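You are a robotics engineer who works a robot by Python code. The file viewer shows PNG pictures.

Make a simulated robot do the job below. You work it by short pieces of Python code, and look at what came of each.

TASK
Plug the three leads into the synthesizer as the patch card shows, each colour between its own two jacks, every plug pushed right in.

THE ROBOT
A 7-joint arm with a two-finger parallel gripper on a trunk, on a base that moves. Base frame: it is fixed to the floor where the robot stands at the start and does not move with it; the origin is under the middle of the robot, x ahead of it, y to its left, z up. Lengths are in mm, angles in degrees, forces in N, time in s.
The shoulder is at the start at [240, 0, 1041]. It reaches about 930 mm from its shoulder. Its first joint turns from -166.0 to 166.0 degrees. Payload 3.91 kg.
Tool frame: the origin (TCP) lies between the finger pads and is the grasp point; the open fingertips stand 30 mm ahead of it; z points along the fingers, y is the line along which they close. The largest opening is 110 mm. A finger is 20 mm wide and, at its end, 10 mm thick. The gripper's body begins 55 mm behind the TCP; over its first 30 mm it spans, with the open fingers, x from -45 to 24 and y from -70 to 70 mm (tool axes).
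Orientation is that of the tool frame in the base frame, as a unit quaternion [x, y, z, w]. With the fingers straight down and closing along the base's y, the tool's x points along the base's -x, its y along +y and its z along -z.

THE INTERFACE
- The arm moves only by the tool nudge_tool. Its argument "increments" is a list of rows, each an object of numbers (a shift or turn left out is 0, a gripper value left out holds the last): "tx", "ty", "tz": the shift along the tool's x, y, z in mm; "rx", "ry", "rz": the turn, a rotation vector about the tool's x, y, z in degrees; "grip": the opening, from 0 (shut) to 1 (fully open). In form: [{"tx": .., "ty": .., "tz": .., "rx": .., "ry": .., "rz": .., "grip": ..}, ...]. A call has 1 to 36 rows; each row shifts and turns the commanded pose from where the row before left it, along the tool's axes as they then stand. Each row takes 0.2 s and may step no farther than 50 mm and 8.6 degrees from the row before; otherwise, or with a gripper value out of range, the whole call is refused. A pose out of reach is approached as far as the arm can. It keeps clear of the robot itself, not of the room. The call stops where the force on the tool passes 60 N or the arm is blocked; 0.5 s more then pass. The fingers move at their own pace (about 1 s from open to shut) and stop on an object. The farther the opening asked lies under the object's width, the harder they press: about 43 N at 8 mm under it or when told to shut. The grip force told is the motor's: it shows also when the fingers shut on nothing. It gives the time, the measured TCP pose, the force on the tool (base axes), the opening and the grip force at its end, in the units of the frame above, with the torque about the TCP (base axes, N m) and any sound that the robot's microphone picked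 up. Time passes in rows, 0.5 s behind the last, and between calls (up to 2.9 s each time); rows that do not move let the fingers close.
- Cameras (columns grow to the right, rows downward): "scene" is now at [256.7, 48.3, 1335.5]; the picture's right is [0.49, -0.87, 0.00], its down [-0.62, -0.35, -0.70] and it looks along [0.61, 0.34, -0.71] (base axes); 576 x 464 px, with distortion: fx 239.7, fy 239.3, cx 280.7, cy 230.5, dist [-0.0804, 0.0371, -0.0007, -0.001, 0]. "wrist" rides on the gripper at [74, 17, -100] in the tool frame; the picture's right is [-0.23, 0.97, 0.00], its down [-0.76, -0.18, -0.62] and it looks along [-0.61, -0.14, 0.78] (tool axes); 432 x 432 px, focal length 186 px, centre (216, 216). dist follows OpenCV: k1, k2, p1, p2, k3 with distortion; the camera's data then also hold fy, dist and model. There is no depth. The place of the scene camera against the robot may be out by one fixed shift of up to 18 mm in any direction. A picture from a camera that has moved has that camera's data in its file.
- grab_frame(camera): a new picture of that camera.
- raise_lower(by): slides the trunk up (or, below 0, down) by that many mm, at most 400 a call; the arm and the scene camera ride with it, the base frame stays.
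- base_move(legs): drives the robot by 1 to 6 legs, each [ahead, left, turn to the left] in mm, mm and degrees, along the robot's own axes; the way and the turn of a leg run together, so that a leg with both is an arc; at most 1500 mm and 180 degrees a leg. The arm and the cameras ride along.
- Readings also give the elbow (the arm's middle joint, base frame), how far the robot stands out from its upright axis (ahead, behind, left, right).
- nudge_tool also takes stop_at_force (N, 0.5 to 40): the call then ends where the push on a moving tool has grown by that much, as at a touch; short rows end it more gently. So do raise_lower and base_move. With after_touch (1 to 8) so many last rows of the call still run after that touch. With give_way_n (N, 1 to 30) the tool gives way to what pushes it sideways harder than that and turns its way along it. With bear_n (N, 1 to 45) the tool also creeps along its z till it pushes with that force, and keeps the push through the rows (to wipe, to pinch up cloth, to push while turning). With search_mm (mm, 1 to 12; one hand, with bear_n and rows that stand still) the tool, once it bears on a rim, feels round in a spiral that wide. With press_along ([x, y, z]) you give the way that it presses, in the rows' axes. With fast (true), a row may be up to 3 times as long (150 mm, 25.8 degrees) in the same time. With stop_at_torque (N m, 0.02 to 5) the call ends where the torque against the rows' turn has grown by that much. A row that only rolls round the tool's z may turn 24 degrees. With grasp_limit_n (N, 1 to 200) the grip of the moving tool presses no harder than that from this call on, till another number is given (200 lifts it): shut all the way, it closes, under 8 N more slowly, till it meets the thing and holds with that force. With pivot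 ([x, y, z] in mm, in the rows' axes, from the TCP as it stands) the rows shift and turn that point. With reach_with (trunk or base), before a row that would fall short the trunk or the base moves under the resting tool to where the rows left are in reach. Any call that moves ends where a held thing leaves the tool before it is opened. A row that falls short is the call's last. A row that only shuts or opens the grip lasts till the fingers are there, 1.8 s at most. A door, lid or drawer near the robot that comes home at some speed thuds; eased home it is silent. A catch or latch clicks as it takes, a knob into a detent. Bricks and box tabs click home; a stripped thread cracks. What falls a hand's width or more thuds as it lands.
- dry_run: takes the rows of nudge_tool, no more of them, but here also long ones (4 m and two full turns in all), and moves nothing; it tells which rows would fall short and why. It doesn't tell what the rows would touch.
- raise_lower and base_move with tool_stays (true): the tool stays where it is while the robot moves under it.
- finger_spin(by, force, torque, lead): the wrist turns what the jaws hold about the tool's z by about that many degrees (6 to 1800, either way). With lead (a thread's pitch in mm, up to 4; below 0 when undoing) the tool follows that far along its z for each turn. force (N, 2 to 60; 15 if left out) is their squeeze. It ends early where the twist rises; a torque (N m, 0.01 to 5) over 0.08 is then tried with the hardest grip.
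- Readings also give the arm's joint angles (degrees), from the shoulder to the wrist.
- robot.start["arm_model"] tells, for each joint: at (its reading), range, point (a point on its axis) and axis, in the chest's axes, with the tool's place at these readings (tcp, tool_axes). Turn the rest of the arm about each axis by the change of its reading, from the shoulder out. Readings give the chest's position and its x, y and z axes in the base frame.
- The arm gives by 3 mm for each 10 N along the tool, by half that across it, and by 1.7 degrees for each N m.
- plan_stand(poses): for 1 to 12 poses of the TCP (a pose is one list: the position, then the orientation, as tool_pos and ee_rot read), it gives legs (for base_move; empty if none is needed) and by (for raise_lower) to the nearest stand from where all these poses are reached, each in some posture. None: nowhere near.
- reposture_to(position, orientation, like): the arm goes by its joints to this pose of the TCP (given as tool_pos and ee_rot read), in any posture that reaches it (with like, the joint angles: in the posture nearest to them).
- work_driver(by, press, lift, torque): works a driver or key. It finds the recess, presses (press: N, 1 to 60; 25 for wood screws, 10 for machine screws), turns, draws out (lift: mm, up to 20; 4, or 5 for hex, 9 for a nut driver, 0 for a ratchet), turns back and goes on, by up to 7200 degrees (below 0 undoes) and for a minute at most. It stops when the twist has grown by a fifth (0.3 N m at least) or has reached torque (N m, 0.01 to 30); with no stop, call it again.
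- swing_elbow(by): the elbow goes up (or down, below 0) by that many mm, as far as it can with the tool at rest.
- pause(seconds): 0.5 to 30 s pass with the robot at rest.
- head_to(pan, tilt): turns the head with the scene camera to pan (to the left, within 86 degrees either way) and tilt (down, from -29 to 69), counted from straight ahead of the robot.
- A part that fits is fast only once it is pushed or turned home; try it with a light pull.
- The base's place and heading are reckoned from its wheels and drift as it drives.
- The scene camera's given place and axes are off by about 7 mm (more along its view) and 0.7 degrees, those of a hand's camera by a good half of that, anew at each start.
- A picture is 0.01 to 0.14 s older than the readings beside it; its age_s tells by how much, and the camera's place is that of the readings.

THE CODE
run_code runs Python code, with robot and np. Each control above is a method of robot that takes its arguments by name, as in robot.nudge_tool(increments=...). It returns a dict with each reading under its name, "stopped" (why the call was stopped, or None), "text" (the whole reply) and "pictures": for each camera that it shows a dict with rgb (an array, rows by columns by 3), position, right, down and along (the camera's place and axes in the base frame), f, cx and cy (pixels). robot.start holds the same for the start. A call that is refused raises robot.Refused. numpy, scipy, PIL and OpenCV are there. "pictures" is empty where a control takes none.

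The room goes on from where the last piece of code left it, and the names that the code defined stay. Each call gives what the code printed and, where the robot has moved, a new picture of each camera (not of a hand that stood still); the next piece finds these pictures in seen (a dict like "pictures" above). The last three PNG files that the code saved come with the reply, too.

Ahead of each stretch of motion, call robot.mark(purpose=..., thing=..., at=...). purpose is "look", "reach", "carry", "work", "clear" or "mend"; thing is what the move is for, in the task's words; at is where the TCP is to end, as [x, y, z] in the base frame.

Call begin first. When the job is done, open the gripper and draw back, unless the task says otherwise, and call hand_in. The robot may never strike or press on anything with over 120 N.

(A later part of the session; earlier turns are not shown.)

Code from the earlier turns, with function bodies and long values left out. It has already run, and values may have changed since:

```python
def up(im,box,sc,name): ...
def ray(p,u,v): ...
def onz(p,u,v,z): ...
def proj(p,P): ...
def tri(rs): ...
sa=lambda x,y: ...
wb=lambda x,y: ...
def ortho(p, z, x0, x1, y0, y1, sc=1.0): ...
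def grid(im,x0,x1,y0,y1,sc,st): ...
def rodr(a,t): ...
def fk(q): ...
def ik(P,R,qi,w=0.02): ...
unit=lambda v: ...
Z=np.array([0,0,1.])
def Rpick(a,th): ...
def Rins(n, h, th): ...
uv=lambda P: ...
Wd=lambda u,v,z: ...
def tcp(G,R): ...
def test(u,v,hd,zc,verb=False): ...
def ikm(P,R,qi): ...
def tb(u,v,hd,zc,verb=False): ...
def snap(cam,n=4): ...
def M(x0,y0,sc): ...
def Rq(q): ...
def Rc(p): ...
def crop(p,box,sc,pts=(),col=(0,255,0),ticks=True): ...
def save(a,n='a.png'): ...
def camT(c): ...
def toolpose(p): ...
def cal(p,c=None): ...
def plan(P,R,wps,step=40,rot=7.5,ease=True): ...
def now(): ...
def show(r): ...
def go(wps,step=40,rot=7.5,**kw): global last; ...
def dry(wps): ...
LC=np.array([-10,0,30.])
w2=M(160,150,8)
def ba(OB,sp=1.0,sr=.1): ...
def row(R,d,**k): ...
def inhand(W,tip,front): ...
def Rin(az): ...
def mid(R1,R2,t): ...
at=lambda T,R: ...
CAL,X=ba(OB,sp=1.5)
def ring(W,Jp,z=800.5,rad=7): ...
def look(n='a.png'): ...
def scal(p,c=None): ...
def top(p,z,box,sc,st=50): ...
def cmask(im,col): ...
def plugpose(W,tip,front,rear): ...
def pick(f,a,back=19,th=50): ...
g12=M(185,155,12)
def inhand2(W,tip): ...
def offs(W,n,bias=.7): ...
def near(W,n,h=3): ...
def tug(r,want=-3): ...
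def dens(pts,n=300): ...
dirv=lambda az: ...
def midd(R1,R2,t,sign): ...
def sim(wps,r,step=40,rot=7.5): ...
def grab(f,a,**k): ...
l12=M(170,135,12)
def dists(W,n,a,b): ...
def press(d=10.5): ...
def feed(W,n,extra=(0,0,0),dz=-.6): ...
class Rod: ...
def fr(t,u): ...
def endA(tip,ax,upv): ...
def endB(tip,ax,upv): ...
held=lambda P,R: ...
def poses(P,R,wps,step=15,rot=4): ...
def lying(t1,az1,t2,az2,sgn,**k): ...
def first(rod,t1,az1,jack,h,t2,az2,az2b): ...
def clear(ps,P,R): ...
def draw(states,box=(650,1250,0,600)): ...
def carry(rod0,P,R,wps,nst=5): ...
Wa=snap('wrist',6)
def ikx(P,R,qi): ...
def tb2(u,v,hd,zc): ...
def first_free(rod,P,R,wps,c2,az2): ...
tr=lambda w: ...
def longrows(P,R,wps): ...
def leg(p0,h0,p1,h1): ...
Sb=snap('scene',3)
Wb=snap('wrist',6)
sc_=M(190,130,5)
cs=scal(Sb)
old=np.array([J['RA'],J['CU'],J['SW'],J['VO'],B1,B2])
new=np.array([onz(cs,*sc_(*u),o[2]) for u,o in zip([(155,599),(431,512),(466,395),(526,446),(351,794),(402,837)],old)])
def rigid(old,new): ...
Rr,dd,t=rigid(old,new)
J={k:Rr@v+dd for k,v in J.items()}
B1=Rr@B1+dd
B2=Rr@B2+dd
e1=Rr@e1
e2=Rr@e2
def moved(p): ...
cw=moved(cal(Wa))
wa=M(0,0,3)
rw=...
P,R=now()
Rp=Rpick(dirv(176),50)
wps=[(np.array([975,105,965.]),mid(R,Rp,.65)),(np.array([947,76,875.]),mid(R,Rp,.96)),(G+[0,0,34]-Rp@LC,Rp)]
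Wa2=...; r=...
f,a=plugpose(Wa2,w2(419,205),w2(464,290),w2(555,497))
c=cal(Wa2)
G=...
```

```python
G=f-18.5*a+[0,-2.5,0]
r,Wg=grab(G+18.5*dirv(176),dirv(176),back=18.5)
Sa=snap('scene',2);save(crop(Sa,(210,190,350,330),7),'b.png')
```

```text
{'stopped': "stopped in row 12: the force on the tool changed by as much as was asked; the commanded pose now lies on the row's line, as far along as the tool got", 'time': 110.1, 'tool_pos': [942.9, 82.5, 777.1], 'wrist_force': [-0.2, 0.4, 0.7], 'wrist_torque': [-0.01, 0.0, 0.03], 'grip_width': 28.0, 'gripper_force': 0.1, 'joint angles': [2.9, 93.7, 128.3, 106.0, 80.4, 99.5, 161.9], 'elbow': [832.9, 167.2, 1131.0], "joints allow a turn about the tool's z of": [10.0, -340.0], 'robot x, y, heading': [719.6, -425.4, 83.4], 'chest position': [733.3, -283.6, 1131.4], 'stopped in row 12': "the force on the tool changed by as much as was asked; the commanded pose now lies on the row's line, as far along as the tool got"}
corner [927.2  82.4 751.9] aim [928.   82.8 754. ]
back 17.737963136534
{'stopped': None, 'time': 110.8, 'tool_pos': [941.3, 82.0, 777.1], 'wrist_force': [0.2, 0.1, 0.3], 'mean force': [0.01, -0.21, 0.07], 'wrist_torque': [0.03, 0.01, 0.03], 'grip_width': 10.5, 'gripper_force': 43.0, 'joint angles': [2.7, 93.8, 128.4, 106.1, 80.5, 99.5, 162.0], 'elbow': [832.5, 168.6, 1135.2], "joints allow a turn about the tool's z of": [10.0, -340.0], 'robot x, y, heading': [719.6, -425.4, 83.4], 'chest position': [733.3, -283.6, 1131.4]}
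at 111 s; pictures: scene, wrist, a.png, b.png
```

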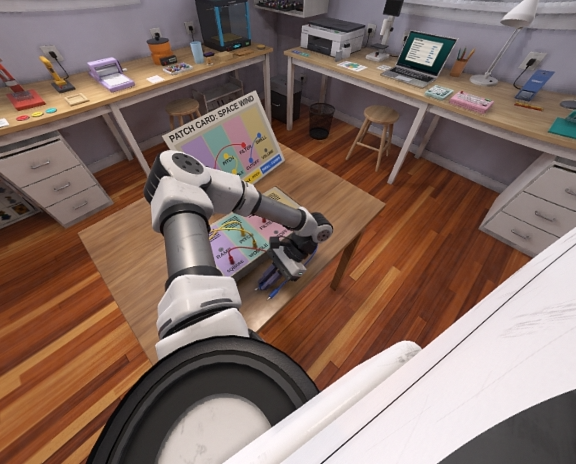

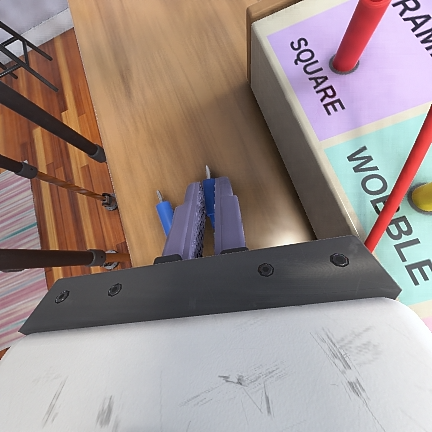

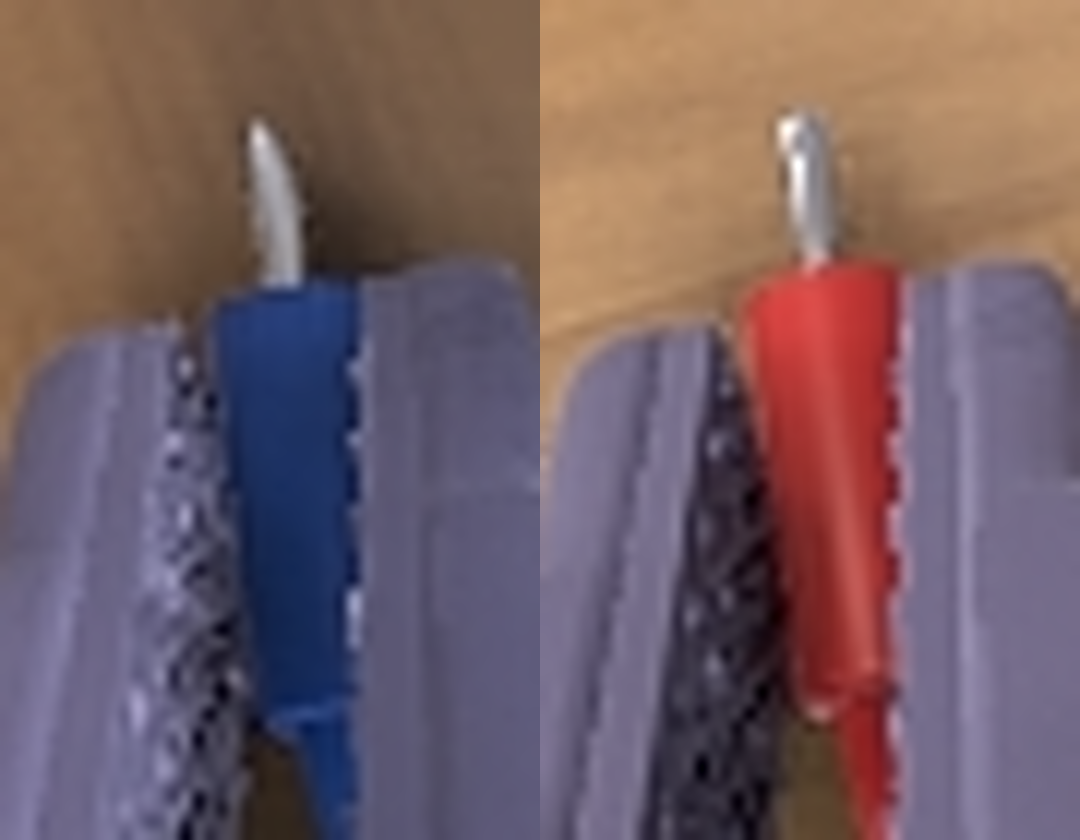

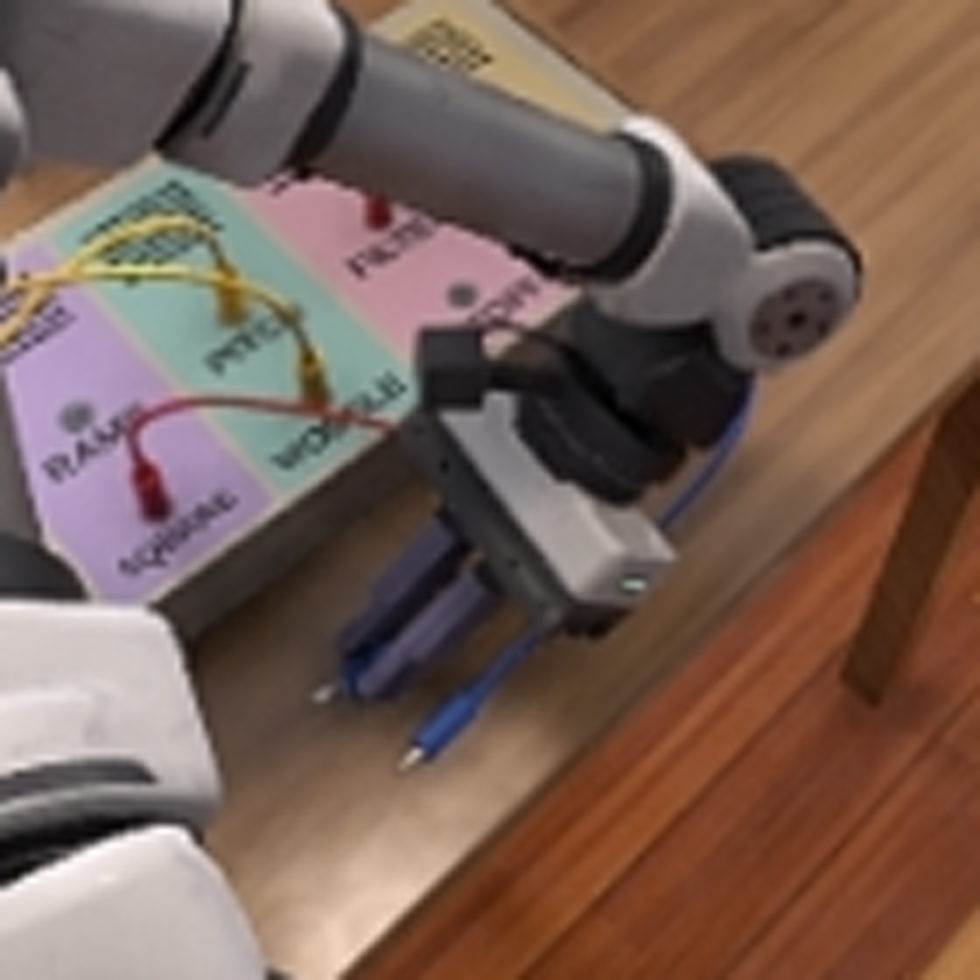

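```python
TIP,AXT=inhand2(Wg,g12(262,121))
J['CU']=np.array([1047.5,189,800.5]);J['SW']=np.array([1125,255.5,800.5])
Ri=Rin(-102);P,R=now()
wps=[(P+[2,-14,48],mid(R,Ri,.03)),at([965,80,862],mid(R,Ri,.5)),at(J['CU']+[-6,-14,75],mid(R,Ri,.95)),at(J['CU']+[0,0,12],Ri)]
if sim(wps,r,35,7):
    robot.mark(purpose='carry',thing='first blue plug to the CUTOFF jack',at=wps[-1][0].tolist())
    r=go(wps,step=35,rot=7)
    Wh=look();dists(Wh,'CU','VO','SW');offs(Wh,'CU')
    Sa=snap('scene',2);save(crop(Sa,(210,190,350,330),7),'b.png')
```

```text
tip [13.6 -0.2 49.7] [0.642, 0.0, 0.766]
0 [943.4  71.  814.4] [  1.2  97.7 124.7 111.2  77.3 100.3 158.2] 0 elbow [ 822.3  167.9 1159.9]
4 [959.2  71.1 876.7] [ -7.7 106.9 114.1 121.5  76.8  92.2 139.7] 0 elbow [ 770.5  164.9 1222.4]
8 [985.2  78.2 906.5] [-13.8 111.8 107.  128.6  84.   82.7 117.5] 0 elbow [ 736.   155.3 1255.8]
12 [1014.5  110.   918.5] [-17.1 113.1 105.2 132.1  99.5  76.5  93.1] 0 elbow [ 717.5  150.9 1264.5]
16 [1038.7  156.   923.6] [-17.6 110.4 107.5 132.8 121.1  78.1  67. ] 0 elbow [ 712.7  157.  1246.7]
18 [1042.8  168.   859.4] [-14.3 102.4 117.  129.8 135.9  79.6  57.5] 0 elbow [ 728.8  171.8 1192.8]
19 every row is in reach
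{'stopped': None, 'time': 115.1, 'tool_pos': [1039.3, 170.5, 859.8], 'wrist_force': [-0.4, -0.6, 0.2], 'wrist_torque': [0.02, 0.01, -0.04], 'grip_width': 10.5, 'gripper_force': 42.6, 'joint angles': [-17.0, 99.2, 114.8, 130.1, 137.3, 81.2, 60.8], 'elbow': [710.4, 173.6, 1178.2], "joints allow a turn about the tool's z of": [130.0, -270.0], 'robot x, y, heading': [719.6, -425.4, 83.4], 'chest position': [733.2, -283.6, 1131.3]}
err [-4.   2.7  0.9] [-0.4 -0.3 -0.2]
tip [1043.8  191.4  813.3] axis [  0.3  -0.4 -57.3]
[(array([1047.9,  191.8,  800.5]), 0.9), (array([1129.5,  199. ,  800.5]), 0.5), (array([1125. ,  257.9,  800.5]), 0.9)] [np.float64(81.91), np.float64(101.56)]
ring [1047.9  191.8  800.5] 0.9 offset [  4.1   0.5 -12.8] depth 1.4 side -3.8
at 115 s; pictures: scene, wrist, a.png, b.png
```

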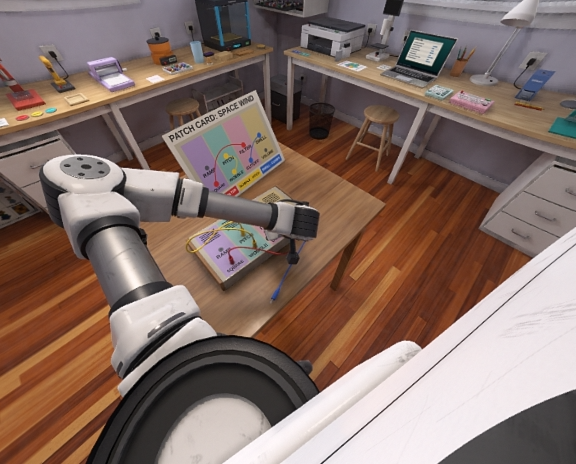

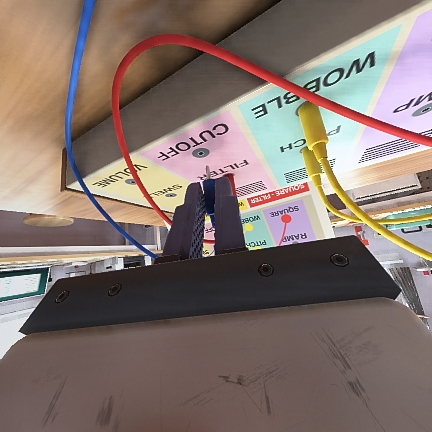

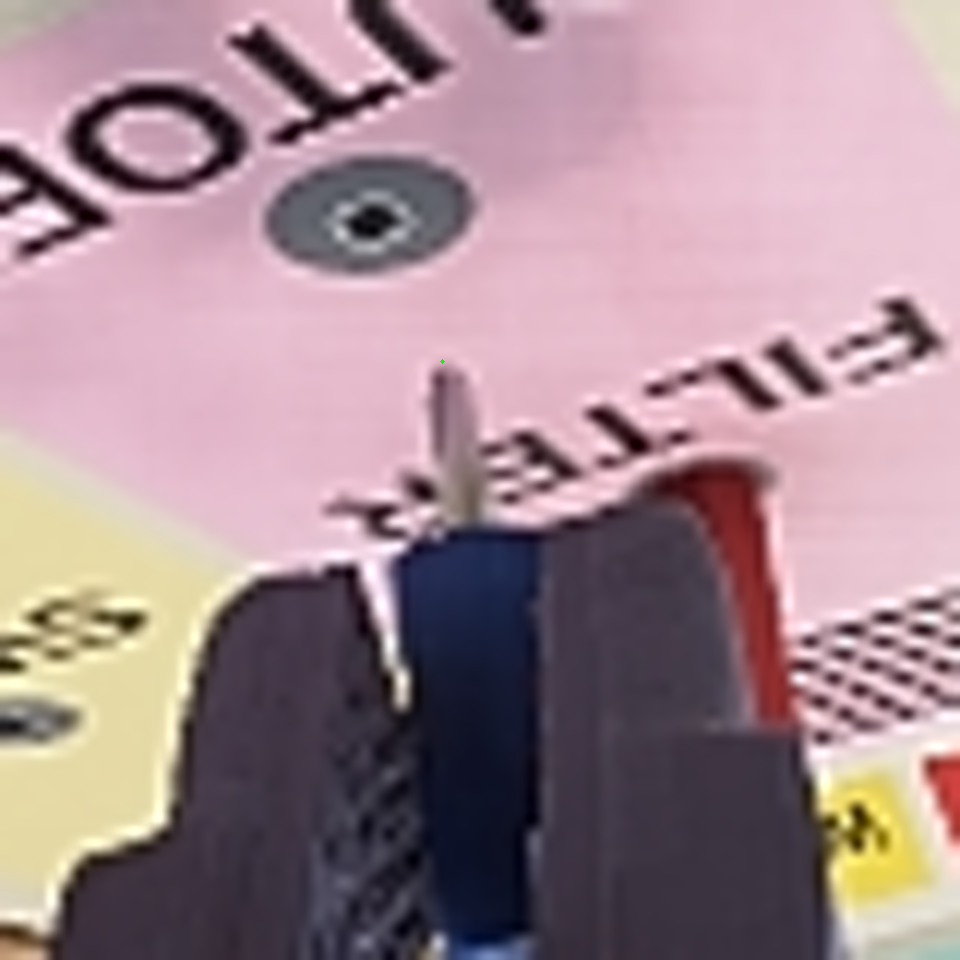

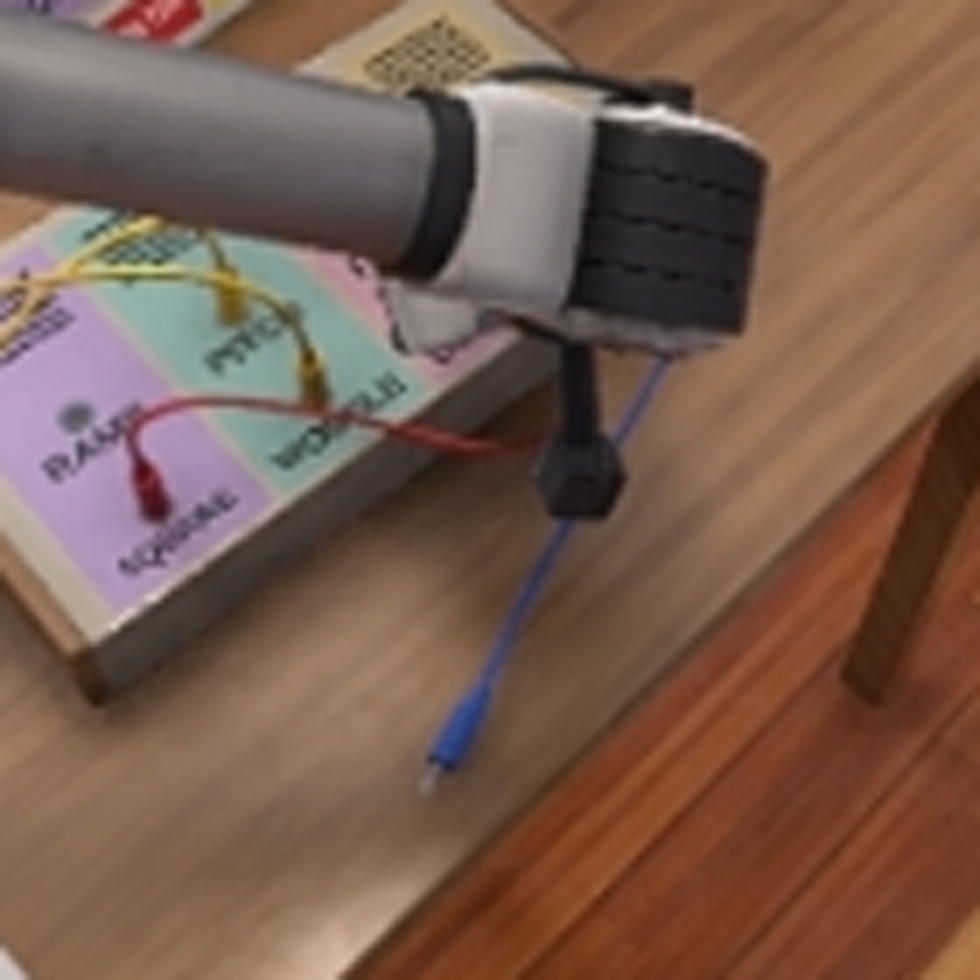

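```python
TIP,_=inhand2(Wg,l12(446,364))
P,R=now()
robot.mark(purpose='work',thing='push the blue plug into the CUTOFF jack',at=(P+[4,.5,-27]).tolist())
Wn=near(Wh,'CU',h=4);dists(Wn,'CU','VO','SW')
```

```text
tip [13.4  0.  49.5] [0.642, 0.0, 0.766]
ring [1047.9  191.8  800.5] 0.9 offset [  4.3   0.4 -13.1] depth 1.4 side -4.0
{'stopped': None, 'time': 115.8, 'tool_pos': [1045.4, 167.0, 849.9], 'wrist_force': [0.0, -0.4, -0.4], 'wrist_torque': [0.0, 0.01, -0.01], 'grip_width': 10.5, 'gripper_force': 42.8, 'joint angles': [-15.8, 98.0, 115.9, 129.1, 138.3, 81.4, 60.3], 'elbow': [720.2, 175.8, 1167.1], "joints allow a turn about the tool's z of": [130.0, -270.0], 'robot x, y, heading': [719.6, -425.4, 83.4], 'chest position': [733.3, -283.5, 1131.2]}
tip [1049.1  189.2  803.8] axis [  0.2  -0.4 -57.3]
ring [1048.9  191.4  800.5] 0.87 offset [-0.1  2.3 -3.3] depth 2.2 side 0.6
[(array([1048.9,  191.4,  800.5]), 0.87), (array([1129.1,  198.6,  800.5]), 0.47), (array([1125.6,  257.5,  800.5]), 0.92)] [np.float64(80.52), np.float64(101.25)]
at 116 s; pictures: scene, wrist, a.png
```

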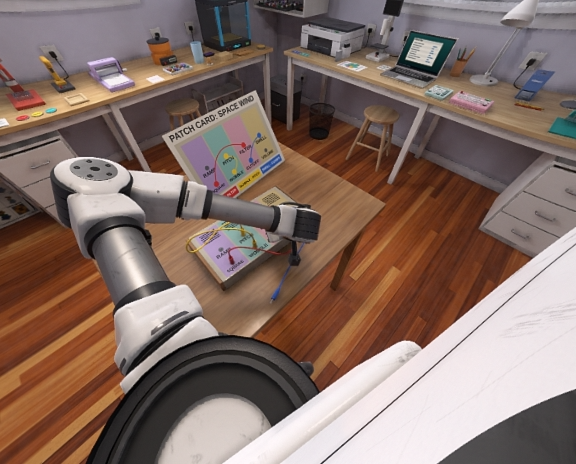

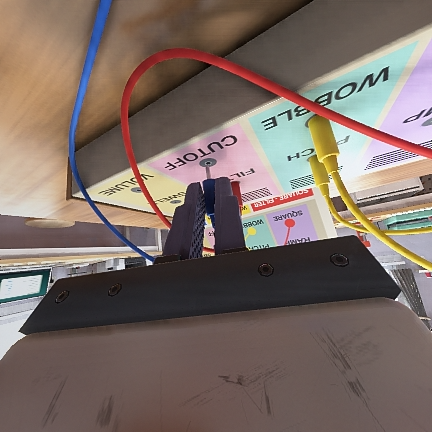

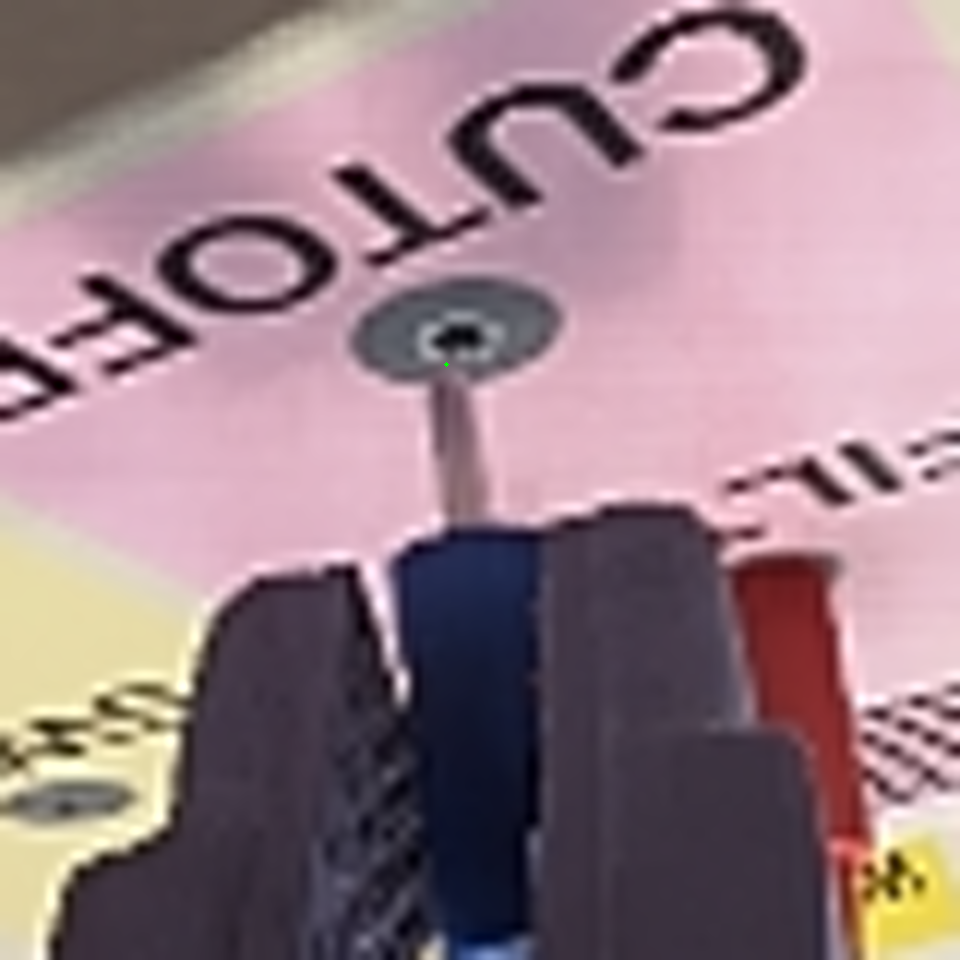

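```python
T=feed(Wn,'CU',extra=(0,.8,0),dz=0)
if T[2]<794: r=press(T[2]-786+7)
Wq=look()
```

```text
ring [1048.9  191.4  800.5] 0.87 offset [-0.1  2.3 -3.3] depth 2.2 side 0.6
{'stopped': "stopped in row 8: the force on the tool changed by as much as was asked; the commanded pose now lies on the row's line, as far along as the tool got", 'time': 117.8, 'tool_pos': [1045.7, 172.5, 844.4], 'wrist_force': [-1.1, 0.4, 0.7], 'wrist_torque': [0.01, 0.04, 0.02], 'grip_width': 10.5, 'gripper_force': 42.5, 'joint angles': [-15.2, 97.6, 116.5, 128.0, 138.8, 81.2, 60.2], 'elbow': [724.6, 176.7, 1163.1], "joints allow a turn about the tool's z of": [130.0, -270.0], 'robot x, y, heading': [719.6, -425.4, 83.4], 'chest position': [733.3, -283.6, 1131.2], 'stopped in row 8': "the force on the tool changed by as much as was asked; the commanded pose now lies on the row's line, as far along as the tool got"}
tip [1051.5  191.2  798.3]
tip [1051.5  191.2  798.3] axis [ -0.   -0.1 -57.3]
at 118 s; pictures: scene, wrist, a.png
```

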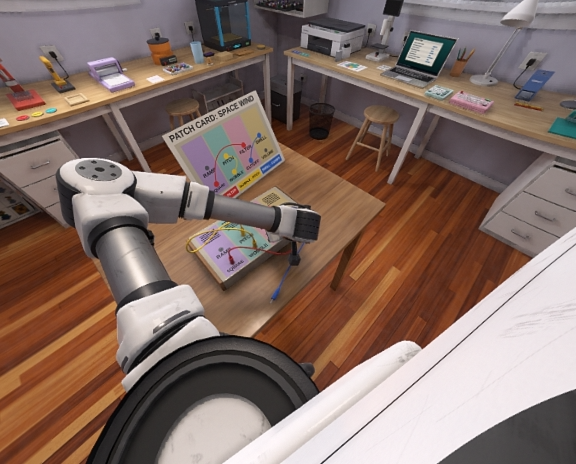

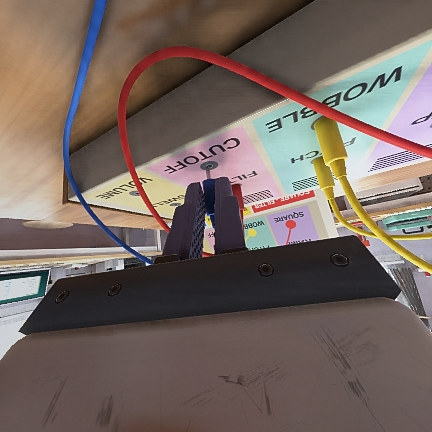

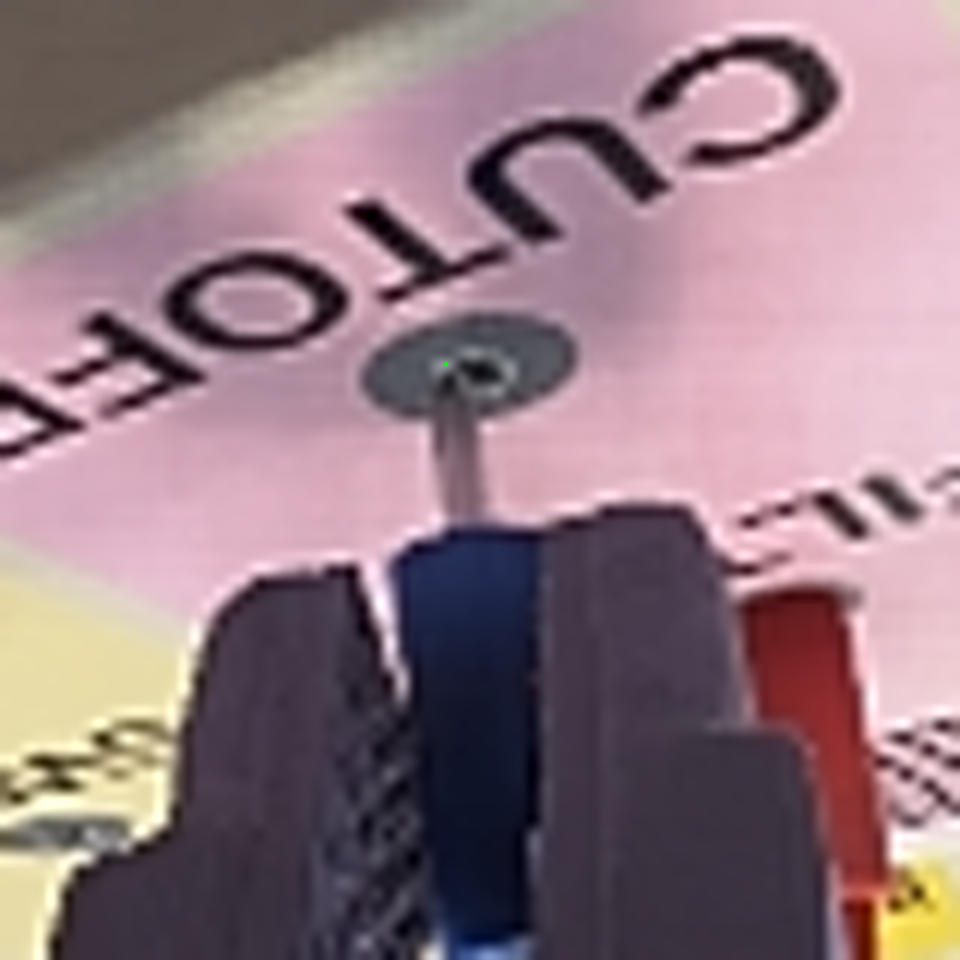

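```python
def slide(W,px):
    P,R=toolpose(W);T=P+R@TIP;o=onz(cal(W),*l12(*px),T[2])-T;print('slide',o)
    r=robot.nudge_tool(increments=[row(R,[o[0]*1.15,o[1]*1.15,.8]),row(R,[0,0,-.8])]+[row(R,[0,0,-1.6])]*11,stop_at_force=7);show(r)
    P,R=now();T=P+R@TIP;print('tip',T);return T
T=slide(Wq,(469,366))
if T[2]<794: r=press(T[2]-786+7.5)
Wq=look()
```

```text
slide [-1.2  1.2  0. ]
{'stopped': "stopped in row 11: the force on the tool changed by as much as was asked; the commanded pose now lies on the row's line, as far along as the tool got", 'time': 120.5, 'tool_pos': [1044.3, 172.3, 836.4], 'wrist_force': [-0.8, 0.4, 0.3], 'wrist_torque': [0.05, 0.03, -0.01], 'grip_width': 10.5, 'gripper_force': 43.2, 'joint angles': [-14.8, 96.9, 117.8, 127.7, 140.2, 81.3, 59.5], 'elbow': [722.9, 177.3, 1158.3], "joints allow a turn about the tool's z of": [140.0, -270.0], 'robot x, y, heading': [719.6, -425.4, 83.4], 'chest position': [733.3, -283.6, 1131.1], 'stopped in row 11': "the force on the tool changed by as much as was asked; the commanded pose now lies on the row's line, as far along as the tool got"}
tip [1049.3  192.4  790.4]
{'stopped': None, 'time': 122.2, 'tool_pos': [1044.9, 170.6, 830.8], 'wrist_force': [-3.7, -1.8, 16.6], 'mean force': [-3.79, -2.09, 16.58], 'wrist_torque': [0.32, 0.09, 0.1], 'grip_width': 10.5, 'gripper_force': 43.2, 'joint angles': [-14.5, 96.1, 118.8, 127.4, 141.9, 81.5, 58.6], 'elbow': [725.7, 176.0, 1152.8], "joints allow a turn about the tool's z of": [140.0, -270.0], 'robot x, y, heading': [719.6, -425.4, 83.4], 'chest position': [732.4, -284.6, 1131.1], 'heard': 'snap'}
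tip [1049.6  193.4  786.7] axis [  0.4   0.9 -57.3]
at 122 s; pictures: scene, wrist, a.png
```

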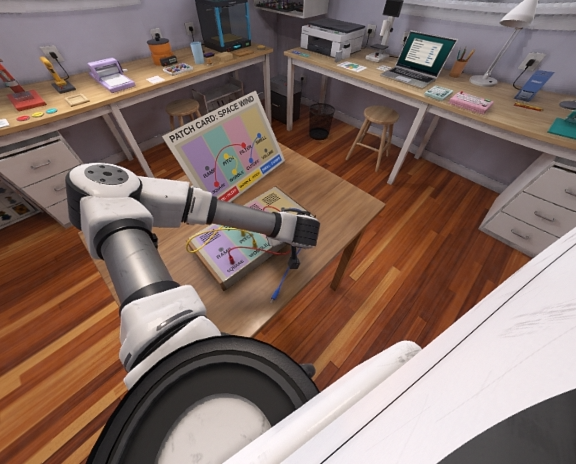

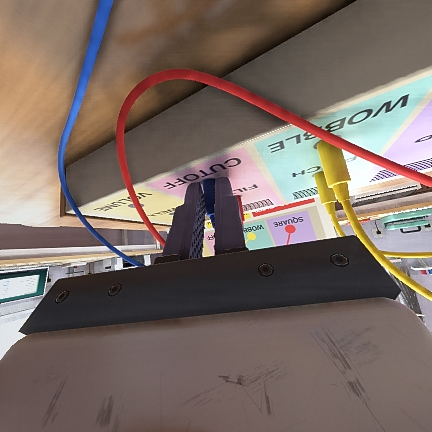

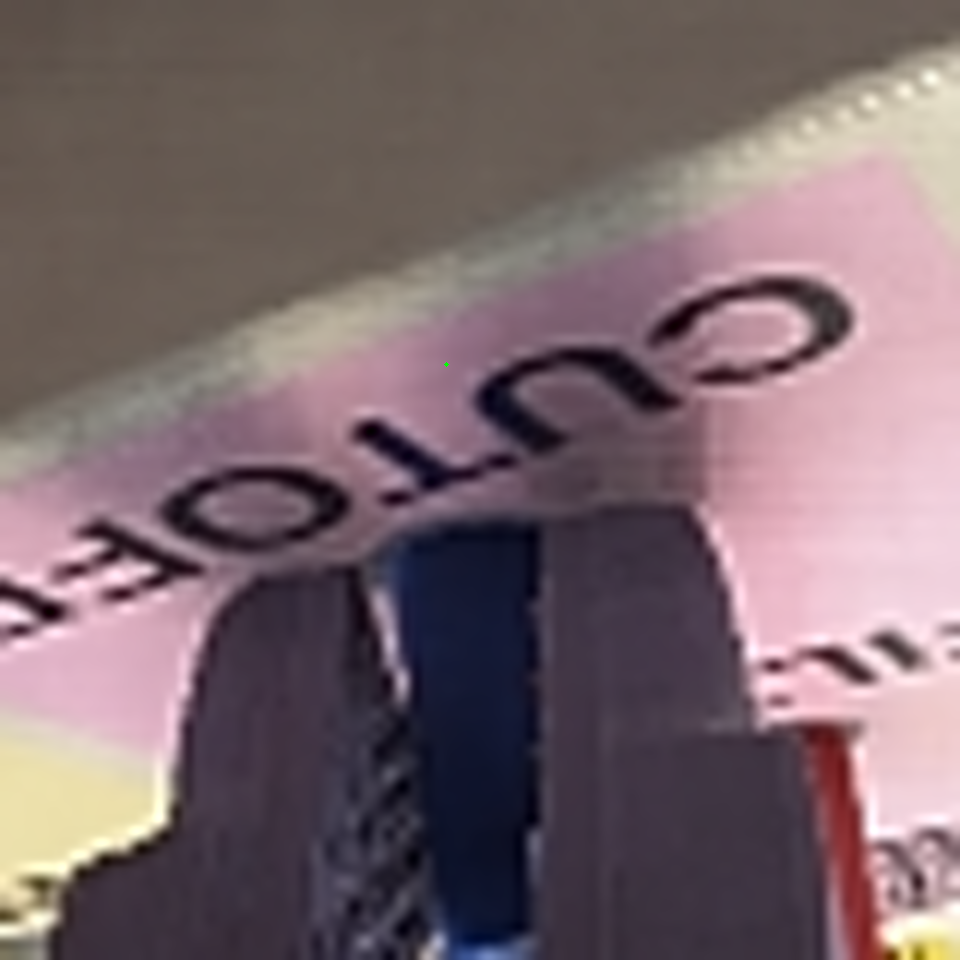

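```python
r=tug(r,-3);P,R=now();print(P+R@TIP)
Sa=snap('scene',3);cs=scal(Sa);save(top(cs,755.7,(860,1060,-40,160),5,20))
```

```text
{'stopped': None, 'time': 123.3, 'tool_pos': [1044.9, 172.5, 830.5], 'wrist_force': [1.0, -0.9, -5.4], 'mean force': [1.06, -0.45, -5.47], 'wrist_torque': [-0.08, 0.03, 0.01], 'grip_width': 10.5, 'gripper_force': 42.6, 'joint angles': [-15.1, 96.6, 118.2, 127.5, 140.6, 80.5, 59.4], 'elbow': [723.4, 175.9, 1154.0], "joints allow a turn about the tool's z of": [140.0, -270.0], 'robot x, y, heading': [719.6, -425.4, 83.4], 'chest position': [734.0, -284.2, 1131.2]}
[1048.7  192.1  786.4]
at 123 s; pictures: scene, wrist, a.png
```

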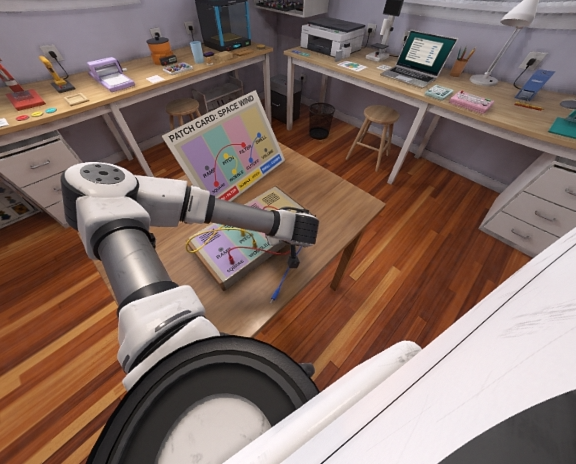

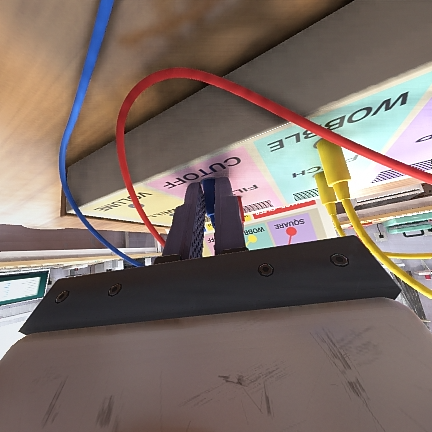

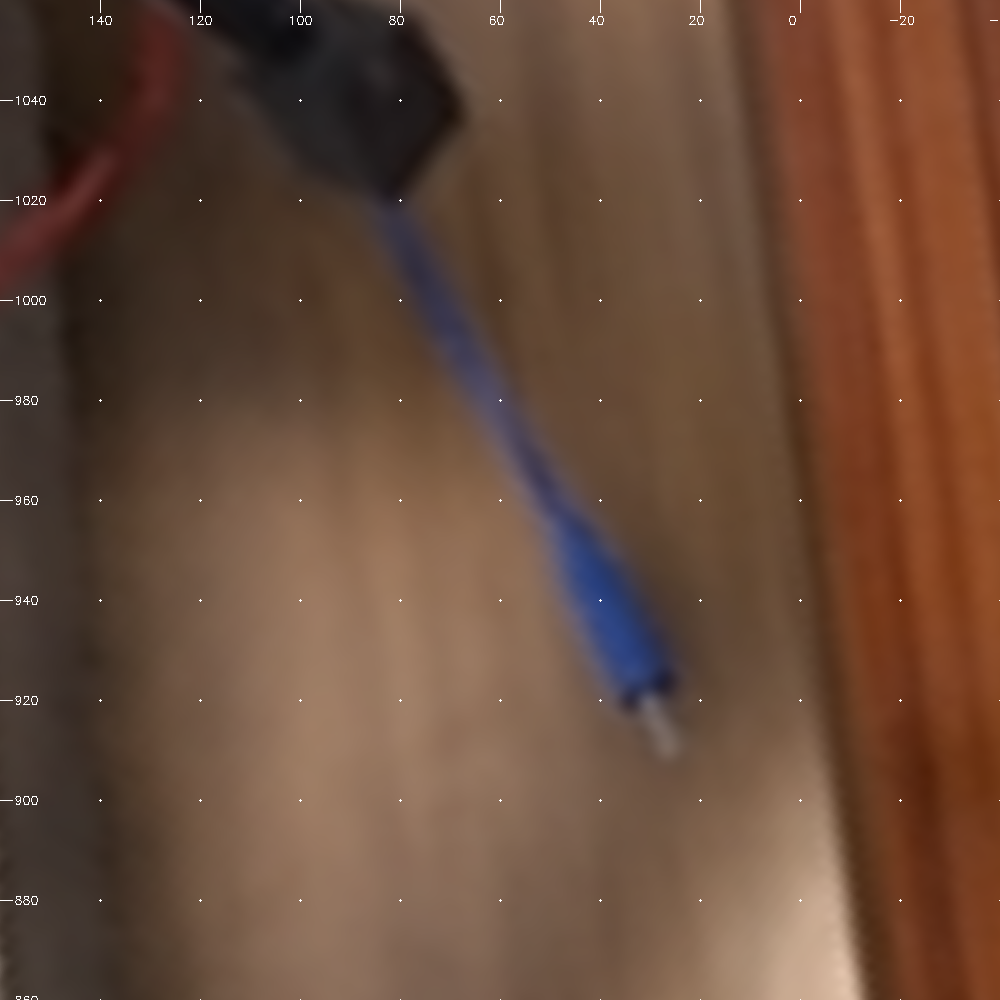

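```python
P,R=now();Rp=Rpick(dirv(200),50);G=np.array([937,42,750.])
wps=[(P-R[:,2]*65,R),(np.array([985,70,890.]),mid(R,Rp,.5)),(np.array([952,45,850.]),mid(R,Rp,.93)),(G+[0,0,30]-Rp@LC,Rp)]
if sim(wps+[(G-Rp@LC,Rp)],r):
    robot.mark(purpose='clear',thing='first blue plug in the CUTOFF jack',at=wps[0][0].tolist())
    r=robot.nudge_tool(increments=[row(R,[0,0,-3.2]),dict(grip=28/110)]);show(r)
    robot.mark(purpose='reach',thing='second plug of the blue lead',at=(G-Rp@LC).tolist())
    r=go(wps)
    Wa2=snap('wrist',6);Sa=snap('scene',2)
    save(crop(Wa2,(160,150,280,270),8));save(crop(Sa,(210,190,350,330),7),'b.png')
```

```text
0 [1038.8  144.5  870.1] [-15.8  99.7 113.6 133.6 136.   84.8  57.9] 0 elbow [ 720.6  173.  1177.7]
4 [1012.3   95.2  888.4] [-19.2 102.9 105.4 135.6 110.8  81.3  79. ] 0 elbow [ 701.9  167.  1202.5]
8 [984.4  69.4 890. ] [-19.2 101.3 102.8 128.7  86.9  86.1 106.5] 0 elbow [ 701.9  168.7 1193.9]
12 [957.9  49.1 872.7] [-14.3  96.2 107.3 119.4  72.8  97.4 127.2] 0 elbow [ 731.3  175.5 1159.4]
16 [952.6  47.7 776.9] [ -4.8  84.2 119.  102.2  73.4 104.2 144.9] 0 elbow [ 787.8  170.4 1077.6]
17 every row is in reach
{'stopped': None, 'time': 124.1, 'tool_pos': [1043.9, 171.7, 829.9], 'wrist_force': [0.0, 0.1, -0.3], 'wrist_torque': [0.02, 0.01, 0.0], 'grip_width': 28.5, 'gripper_force': 0.1, 'joint angles': [-15.1, 96.4, 118.5, 127.4, 140.9, 80.4, 59.3], 'elbow': [720.7, 174.9, 1153.7], "joints allow a turn about the tool's z of": [140.0, -270.0], 'robot x, y, heading': [719.6, -425.4, 83.4], 'chest position': [733.8, -284.5, 1131.4]}
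{'stopped': None, 'time': 127.8, 'tool_pos': [953.1, 50.5, 804.8], 'wrist_force': [-1.0, 0.1, 0.1], 'wrist_torque': [0.05, 0.03, -0.02], 'grip_width': 28.5, 'gripper_force': 0.1, 'joint angles': [-3.3, 90.0, 120.2, 103.8, 68.2, 102.2, 145.8], 'elbow': [796.1, 172.4, 1114.2], "joints allow a turn about the tool's z of": [30.0, -330.0], 'robot x, y, heading': [719.6, -425.4, 83.4], 'chest position': [733.3, -283.5, 1132.7]}
err [ 1.4  1.8 -1.9] [-0.1  0.4 -0. ]
at 128 s; pictures: scene, wrist, a.png, b.png
```

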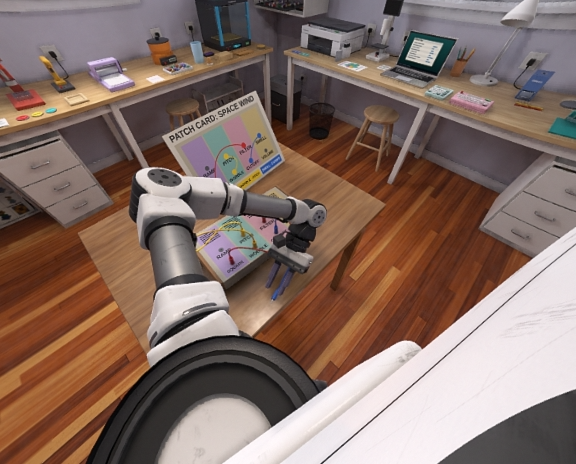

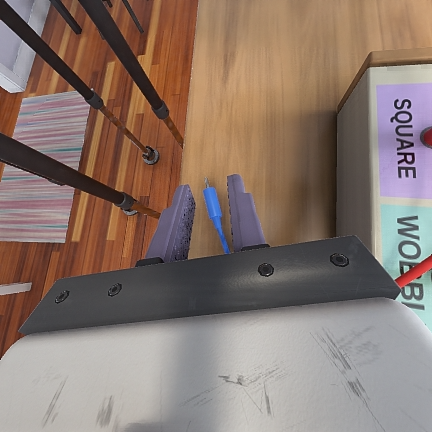

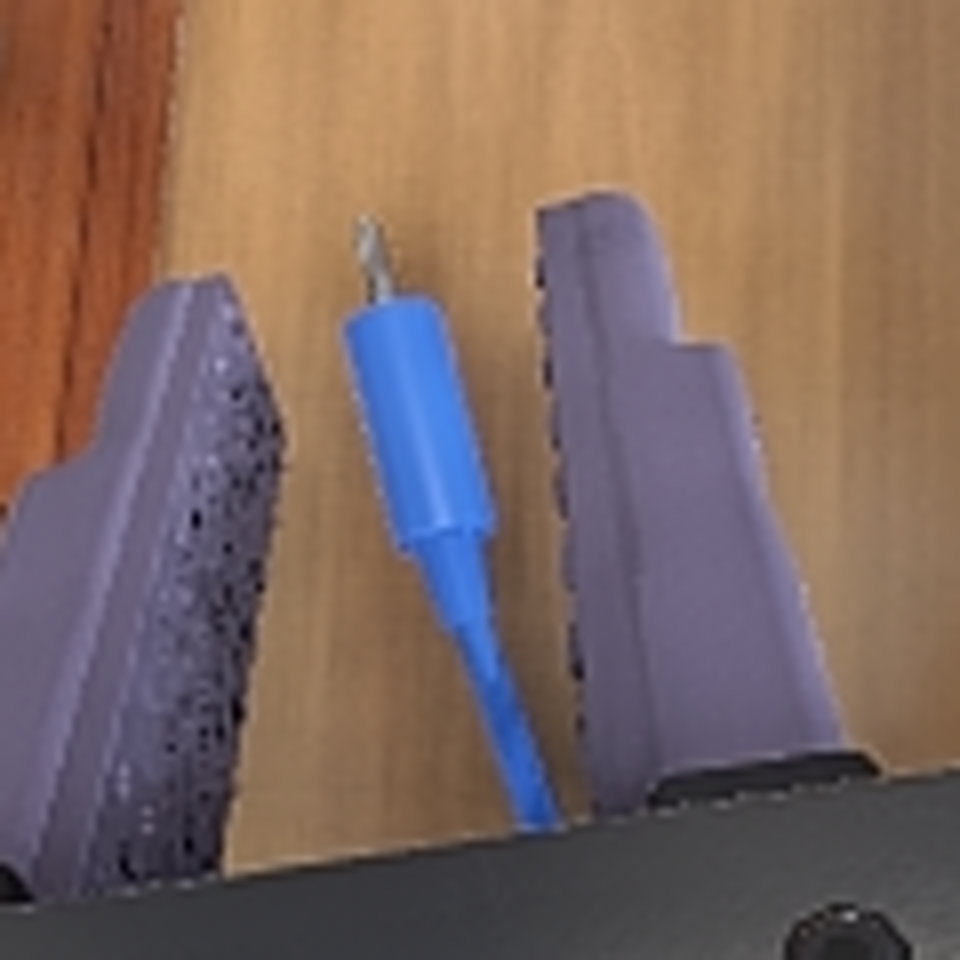

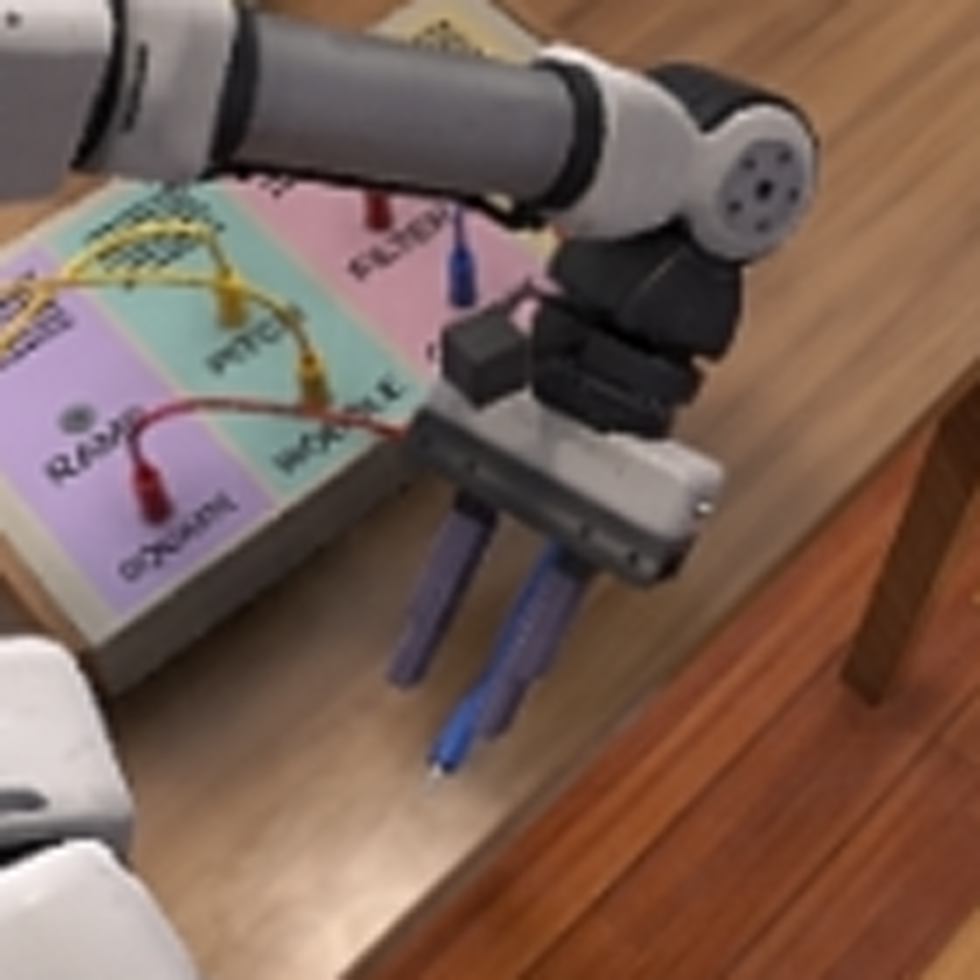

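```python
f,a=plugpose(Wa2,w2(362,215),w2(391,313),w2(446,540))
G=f-19.5*a
r,Wg=grab(G+19.5*dirv(201),dirv(201),back=19.5)
```

```text
front [921.1  31.3 755.7] az -154.0 len 28.7 13.3
{'stopped': "stopped in row 12: the force on the tool changed by as much as was asked; the commanded pose now lies on the row's line, as far along as the tool got", 'time': 130.7, 'tool_pos': [953.2, 44.9, 777.8], 'wrist_force': [-0.1, 0.1, 0.5], 'wrist_torque': [0.0, 0.01, 0.03], 'grip_width': 28.5, 'gripper_force': 0.2, 'joint angles': [-2.8, 87.2, 121.9, 102.1, 70.2, 100.0, 145.0], 'elbow': [800.2, 172.3, 1095.0], "joints allow a turn about the tool's z of": [30.0, -330.0], 'robot x, y, heading': [719.6, -425.4, 83.4], 'chest position': [733.5, -283.3, 1132.5], 'stopped in row 12': "the force on the tool changed by as much as was asked; the commanded pose now lies on the row's line, as far along as the tool got"}
corner [938.4  37.8 750.6] aim [938.6  39.8 754. ]
back 18.574585707285884
{'stopped': None, 'time': 131.4, 'tool_pos': [953.2, 44.9, 777.9], 'wrist_force': [0.6, 0.7, -0.3], 'mean force': [0.03, 0.0, 0.01], 'wrist_torque': [-0.02, -0.03, -0.01], 'grip_width': 10.6, 'gripper_force': 43.1, 'joint angles': [-2.8, 87.2, 121.9, 102.1, 70.2, 100.0, 145.0], 'elbow': [800.2, 172.3, 1095.0], "joints allow a turn about the tool's z of": [30.0, -330.0], 'robot x, y, heading': [719.6, -425.4, 83.4], 'chest position': [733.5, -283.3, 1132.6]}
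at 131 s; pictures: scene, wrist, a.png
```

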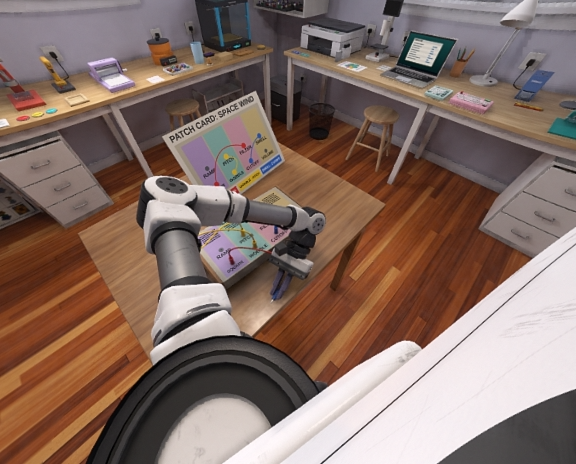

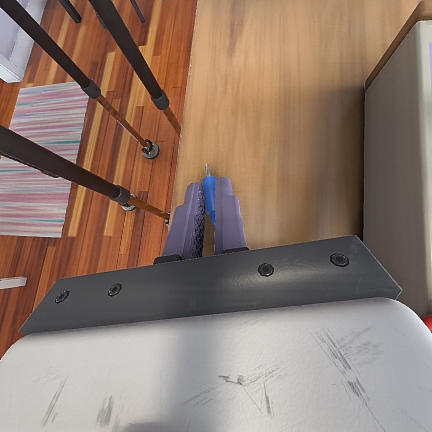

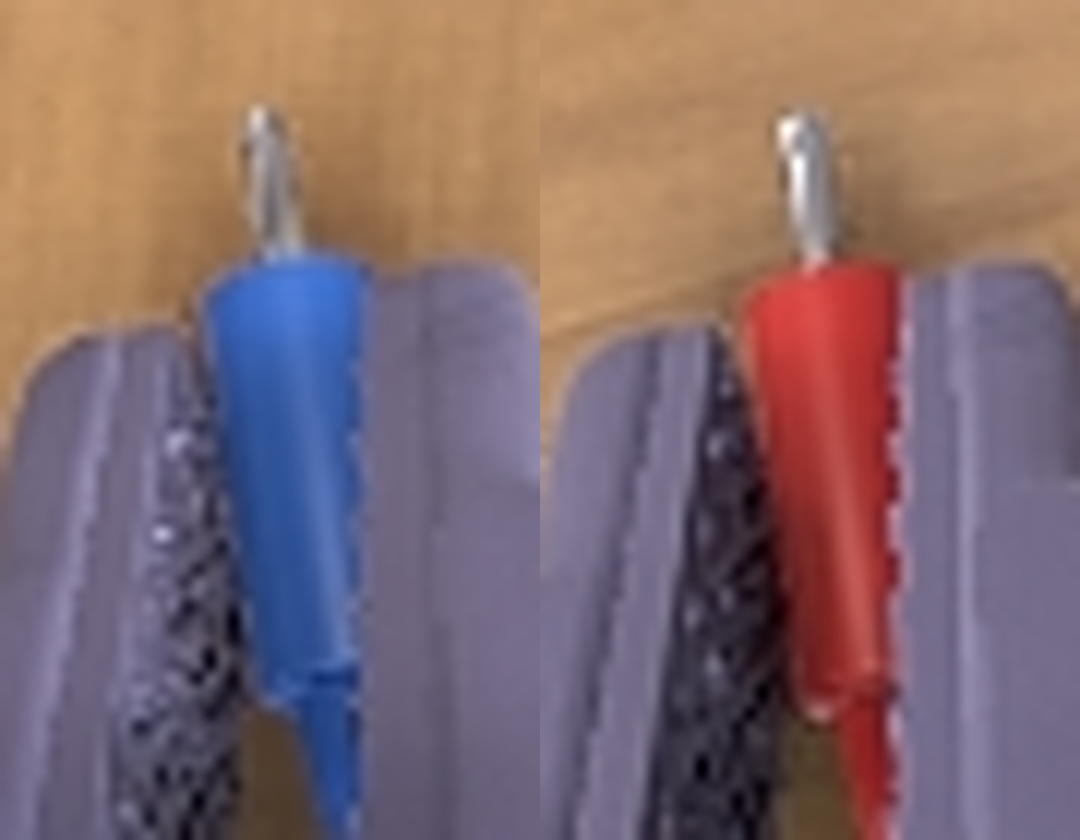

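```python
TIP,AXT=inhand2(Wg,g12(262,105));UPT=np.array([AXT[2],0,-AXT[0]])
J['CU']=np.array([1049,192,800.5]);J['SW']=np.array([1126,258.5,800.5])
rod=lying(B1+14*dirv(191),191,B2+14*dirv(189),189,-1,L=455,lam=95,kt=.8)
p1=first(rod,B1+14*dirv(191),191,J['CU'],258,f+14*a,189,203)
P,R=now();out=[]
for h,pts in [(-100,([1010,90,890],[1118,240,895])),(-90,([1010,90,890],[1118,240,895])),(-100,([1000,120,920],[1110,265,915]))]:
    Ri=Rin(h)
    wps=[(P+[3,-5,50],mid(R,Ri,.03)),at(pts[0],mid(R,Ri,.45)),at(pts[1],mid(R,Ri,.93)),at(J['SW']+[0,0,12],Ri)]
    out.append(draw(carry(rod,P,R,wps),(800,1400,-100,500)))
save(np.vstack(out));save(crop(Wq,(0,0,432,432),2,proj(cal(Wq),p1)),'b.png')
```

```text
tip [14.4 -0.1 50.6] [0.644, 0.0, 0.765]
{'body': (20, 33), 'cam': (61, 33), 'brk': (90, 0), 'wrist': (13, 0)} 35 end {'body': 20, 'cam': 61, 'brk': 95, 'wrist': 82}
{'body': (26, 0), 'cam': (76, 34), 'brk': (90, 0), 'wrist': (13, 0)} 36 end {'body': 32, 'cam': 76, 'brk': 109, 'wrist': 95}
{'body': (19, 35), 'cam': (61, 35), 'brk': (90, 0), 'wrist': (13, 0)} 37 end {'body': 20, 'cam': 61, 'brk': 95, 'wrist': 82}
at 131 s; pictures: a.png, b.png
```

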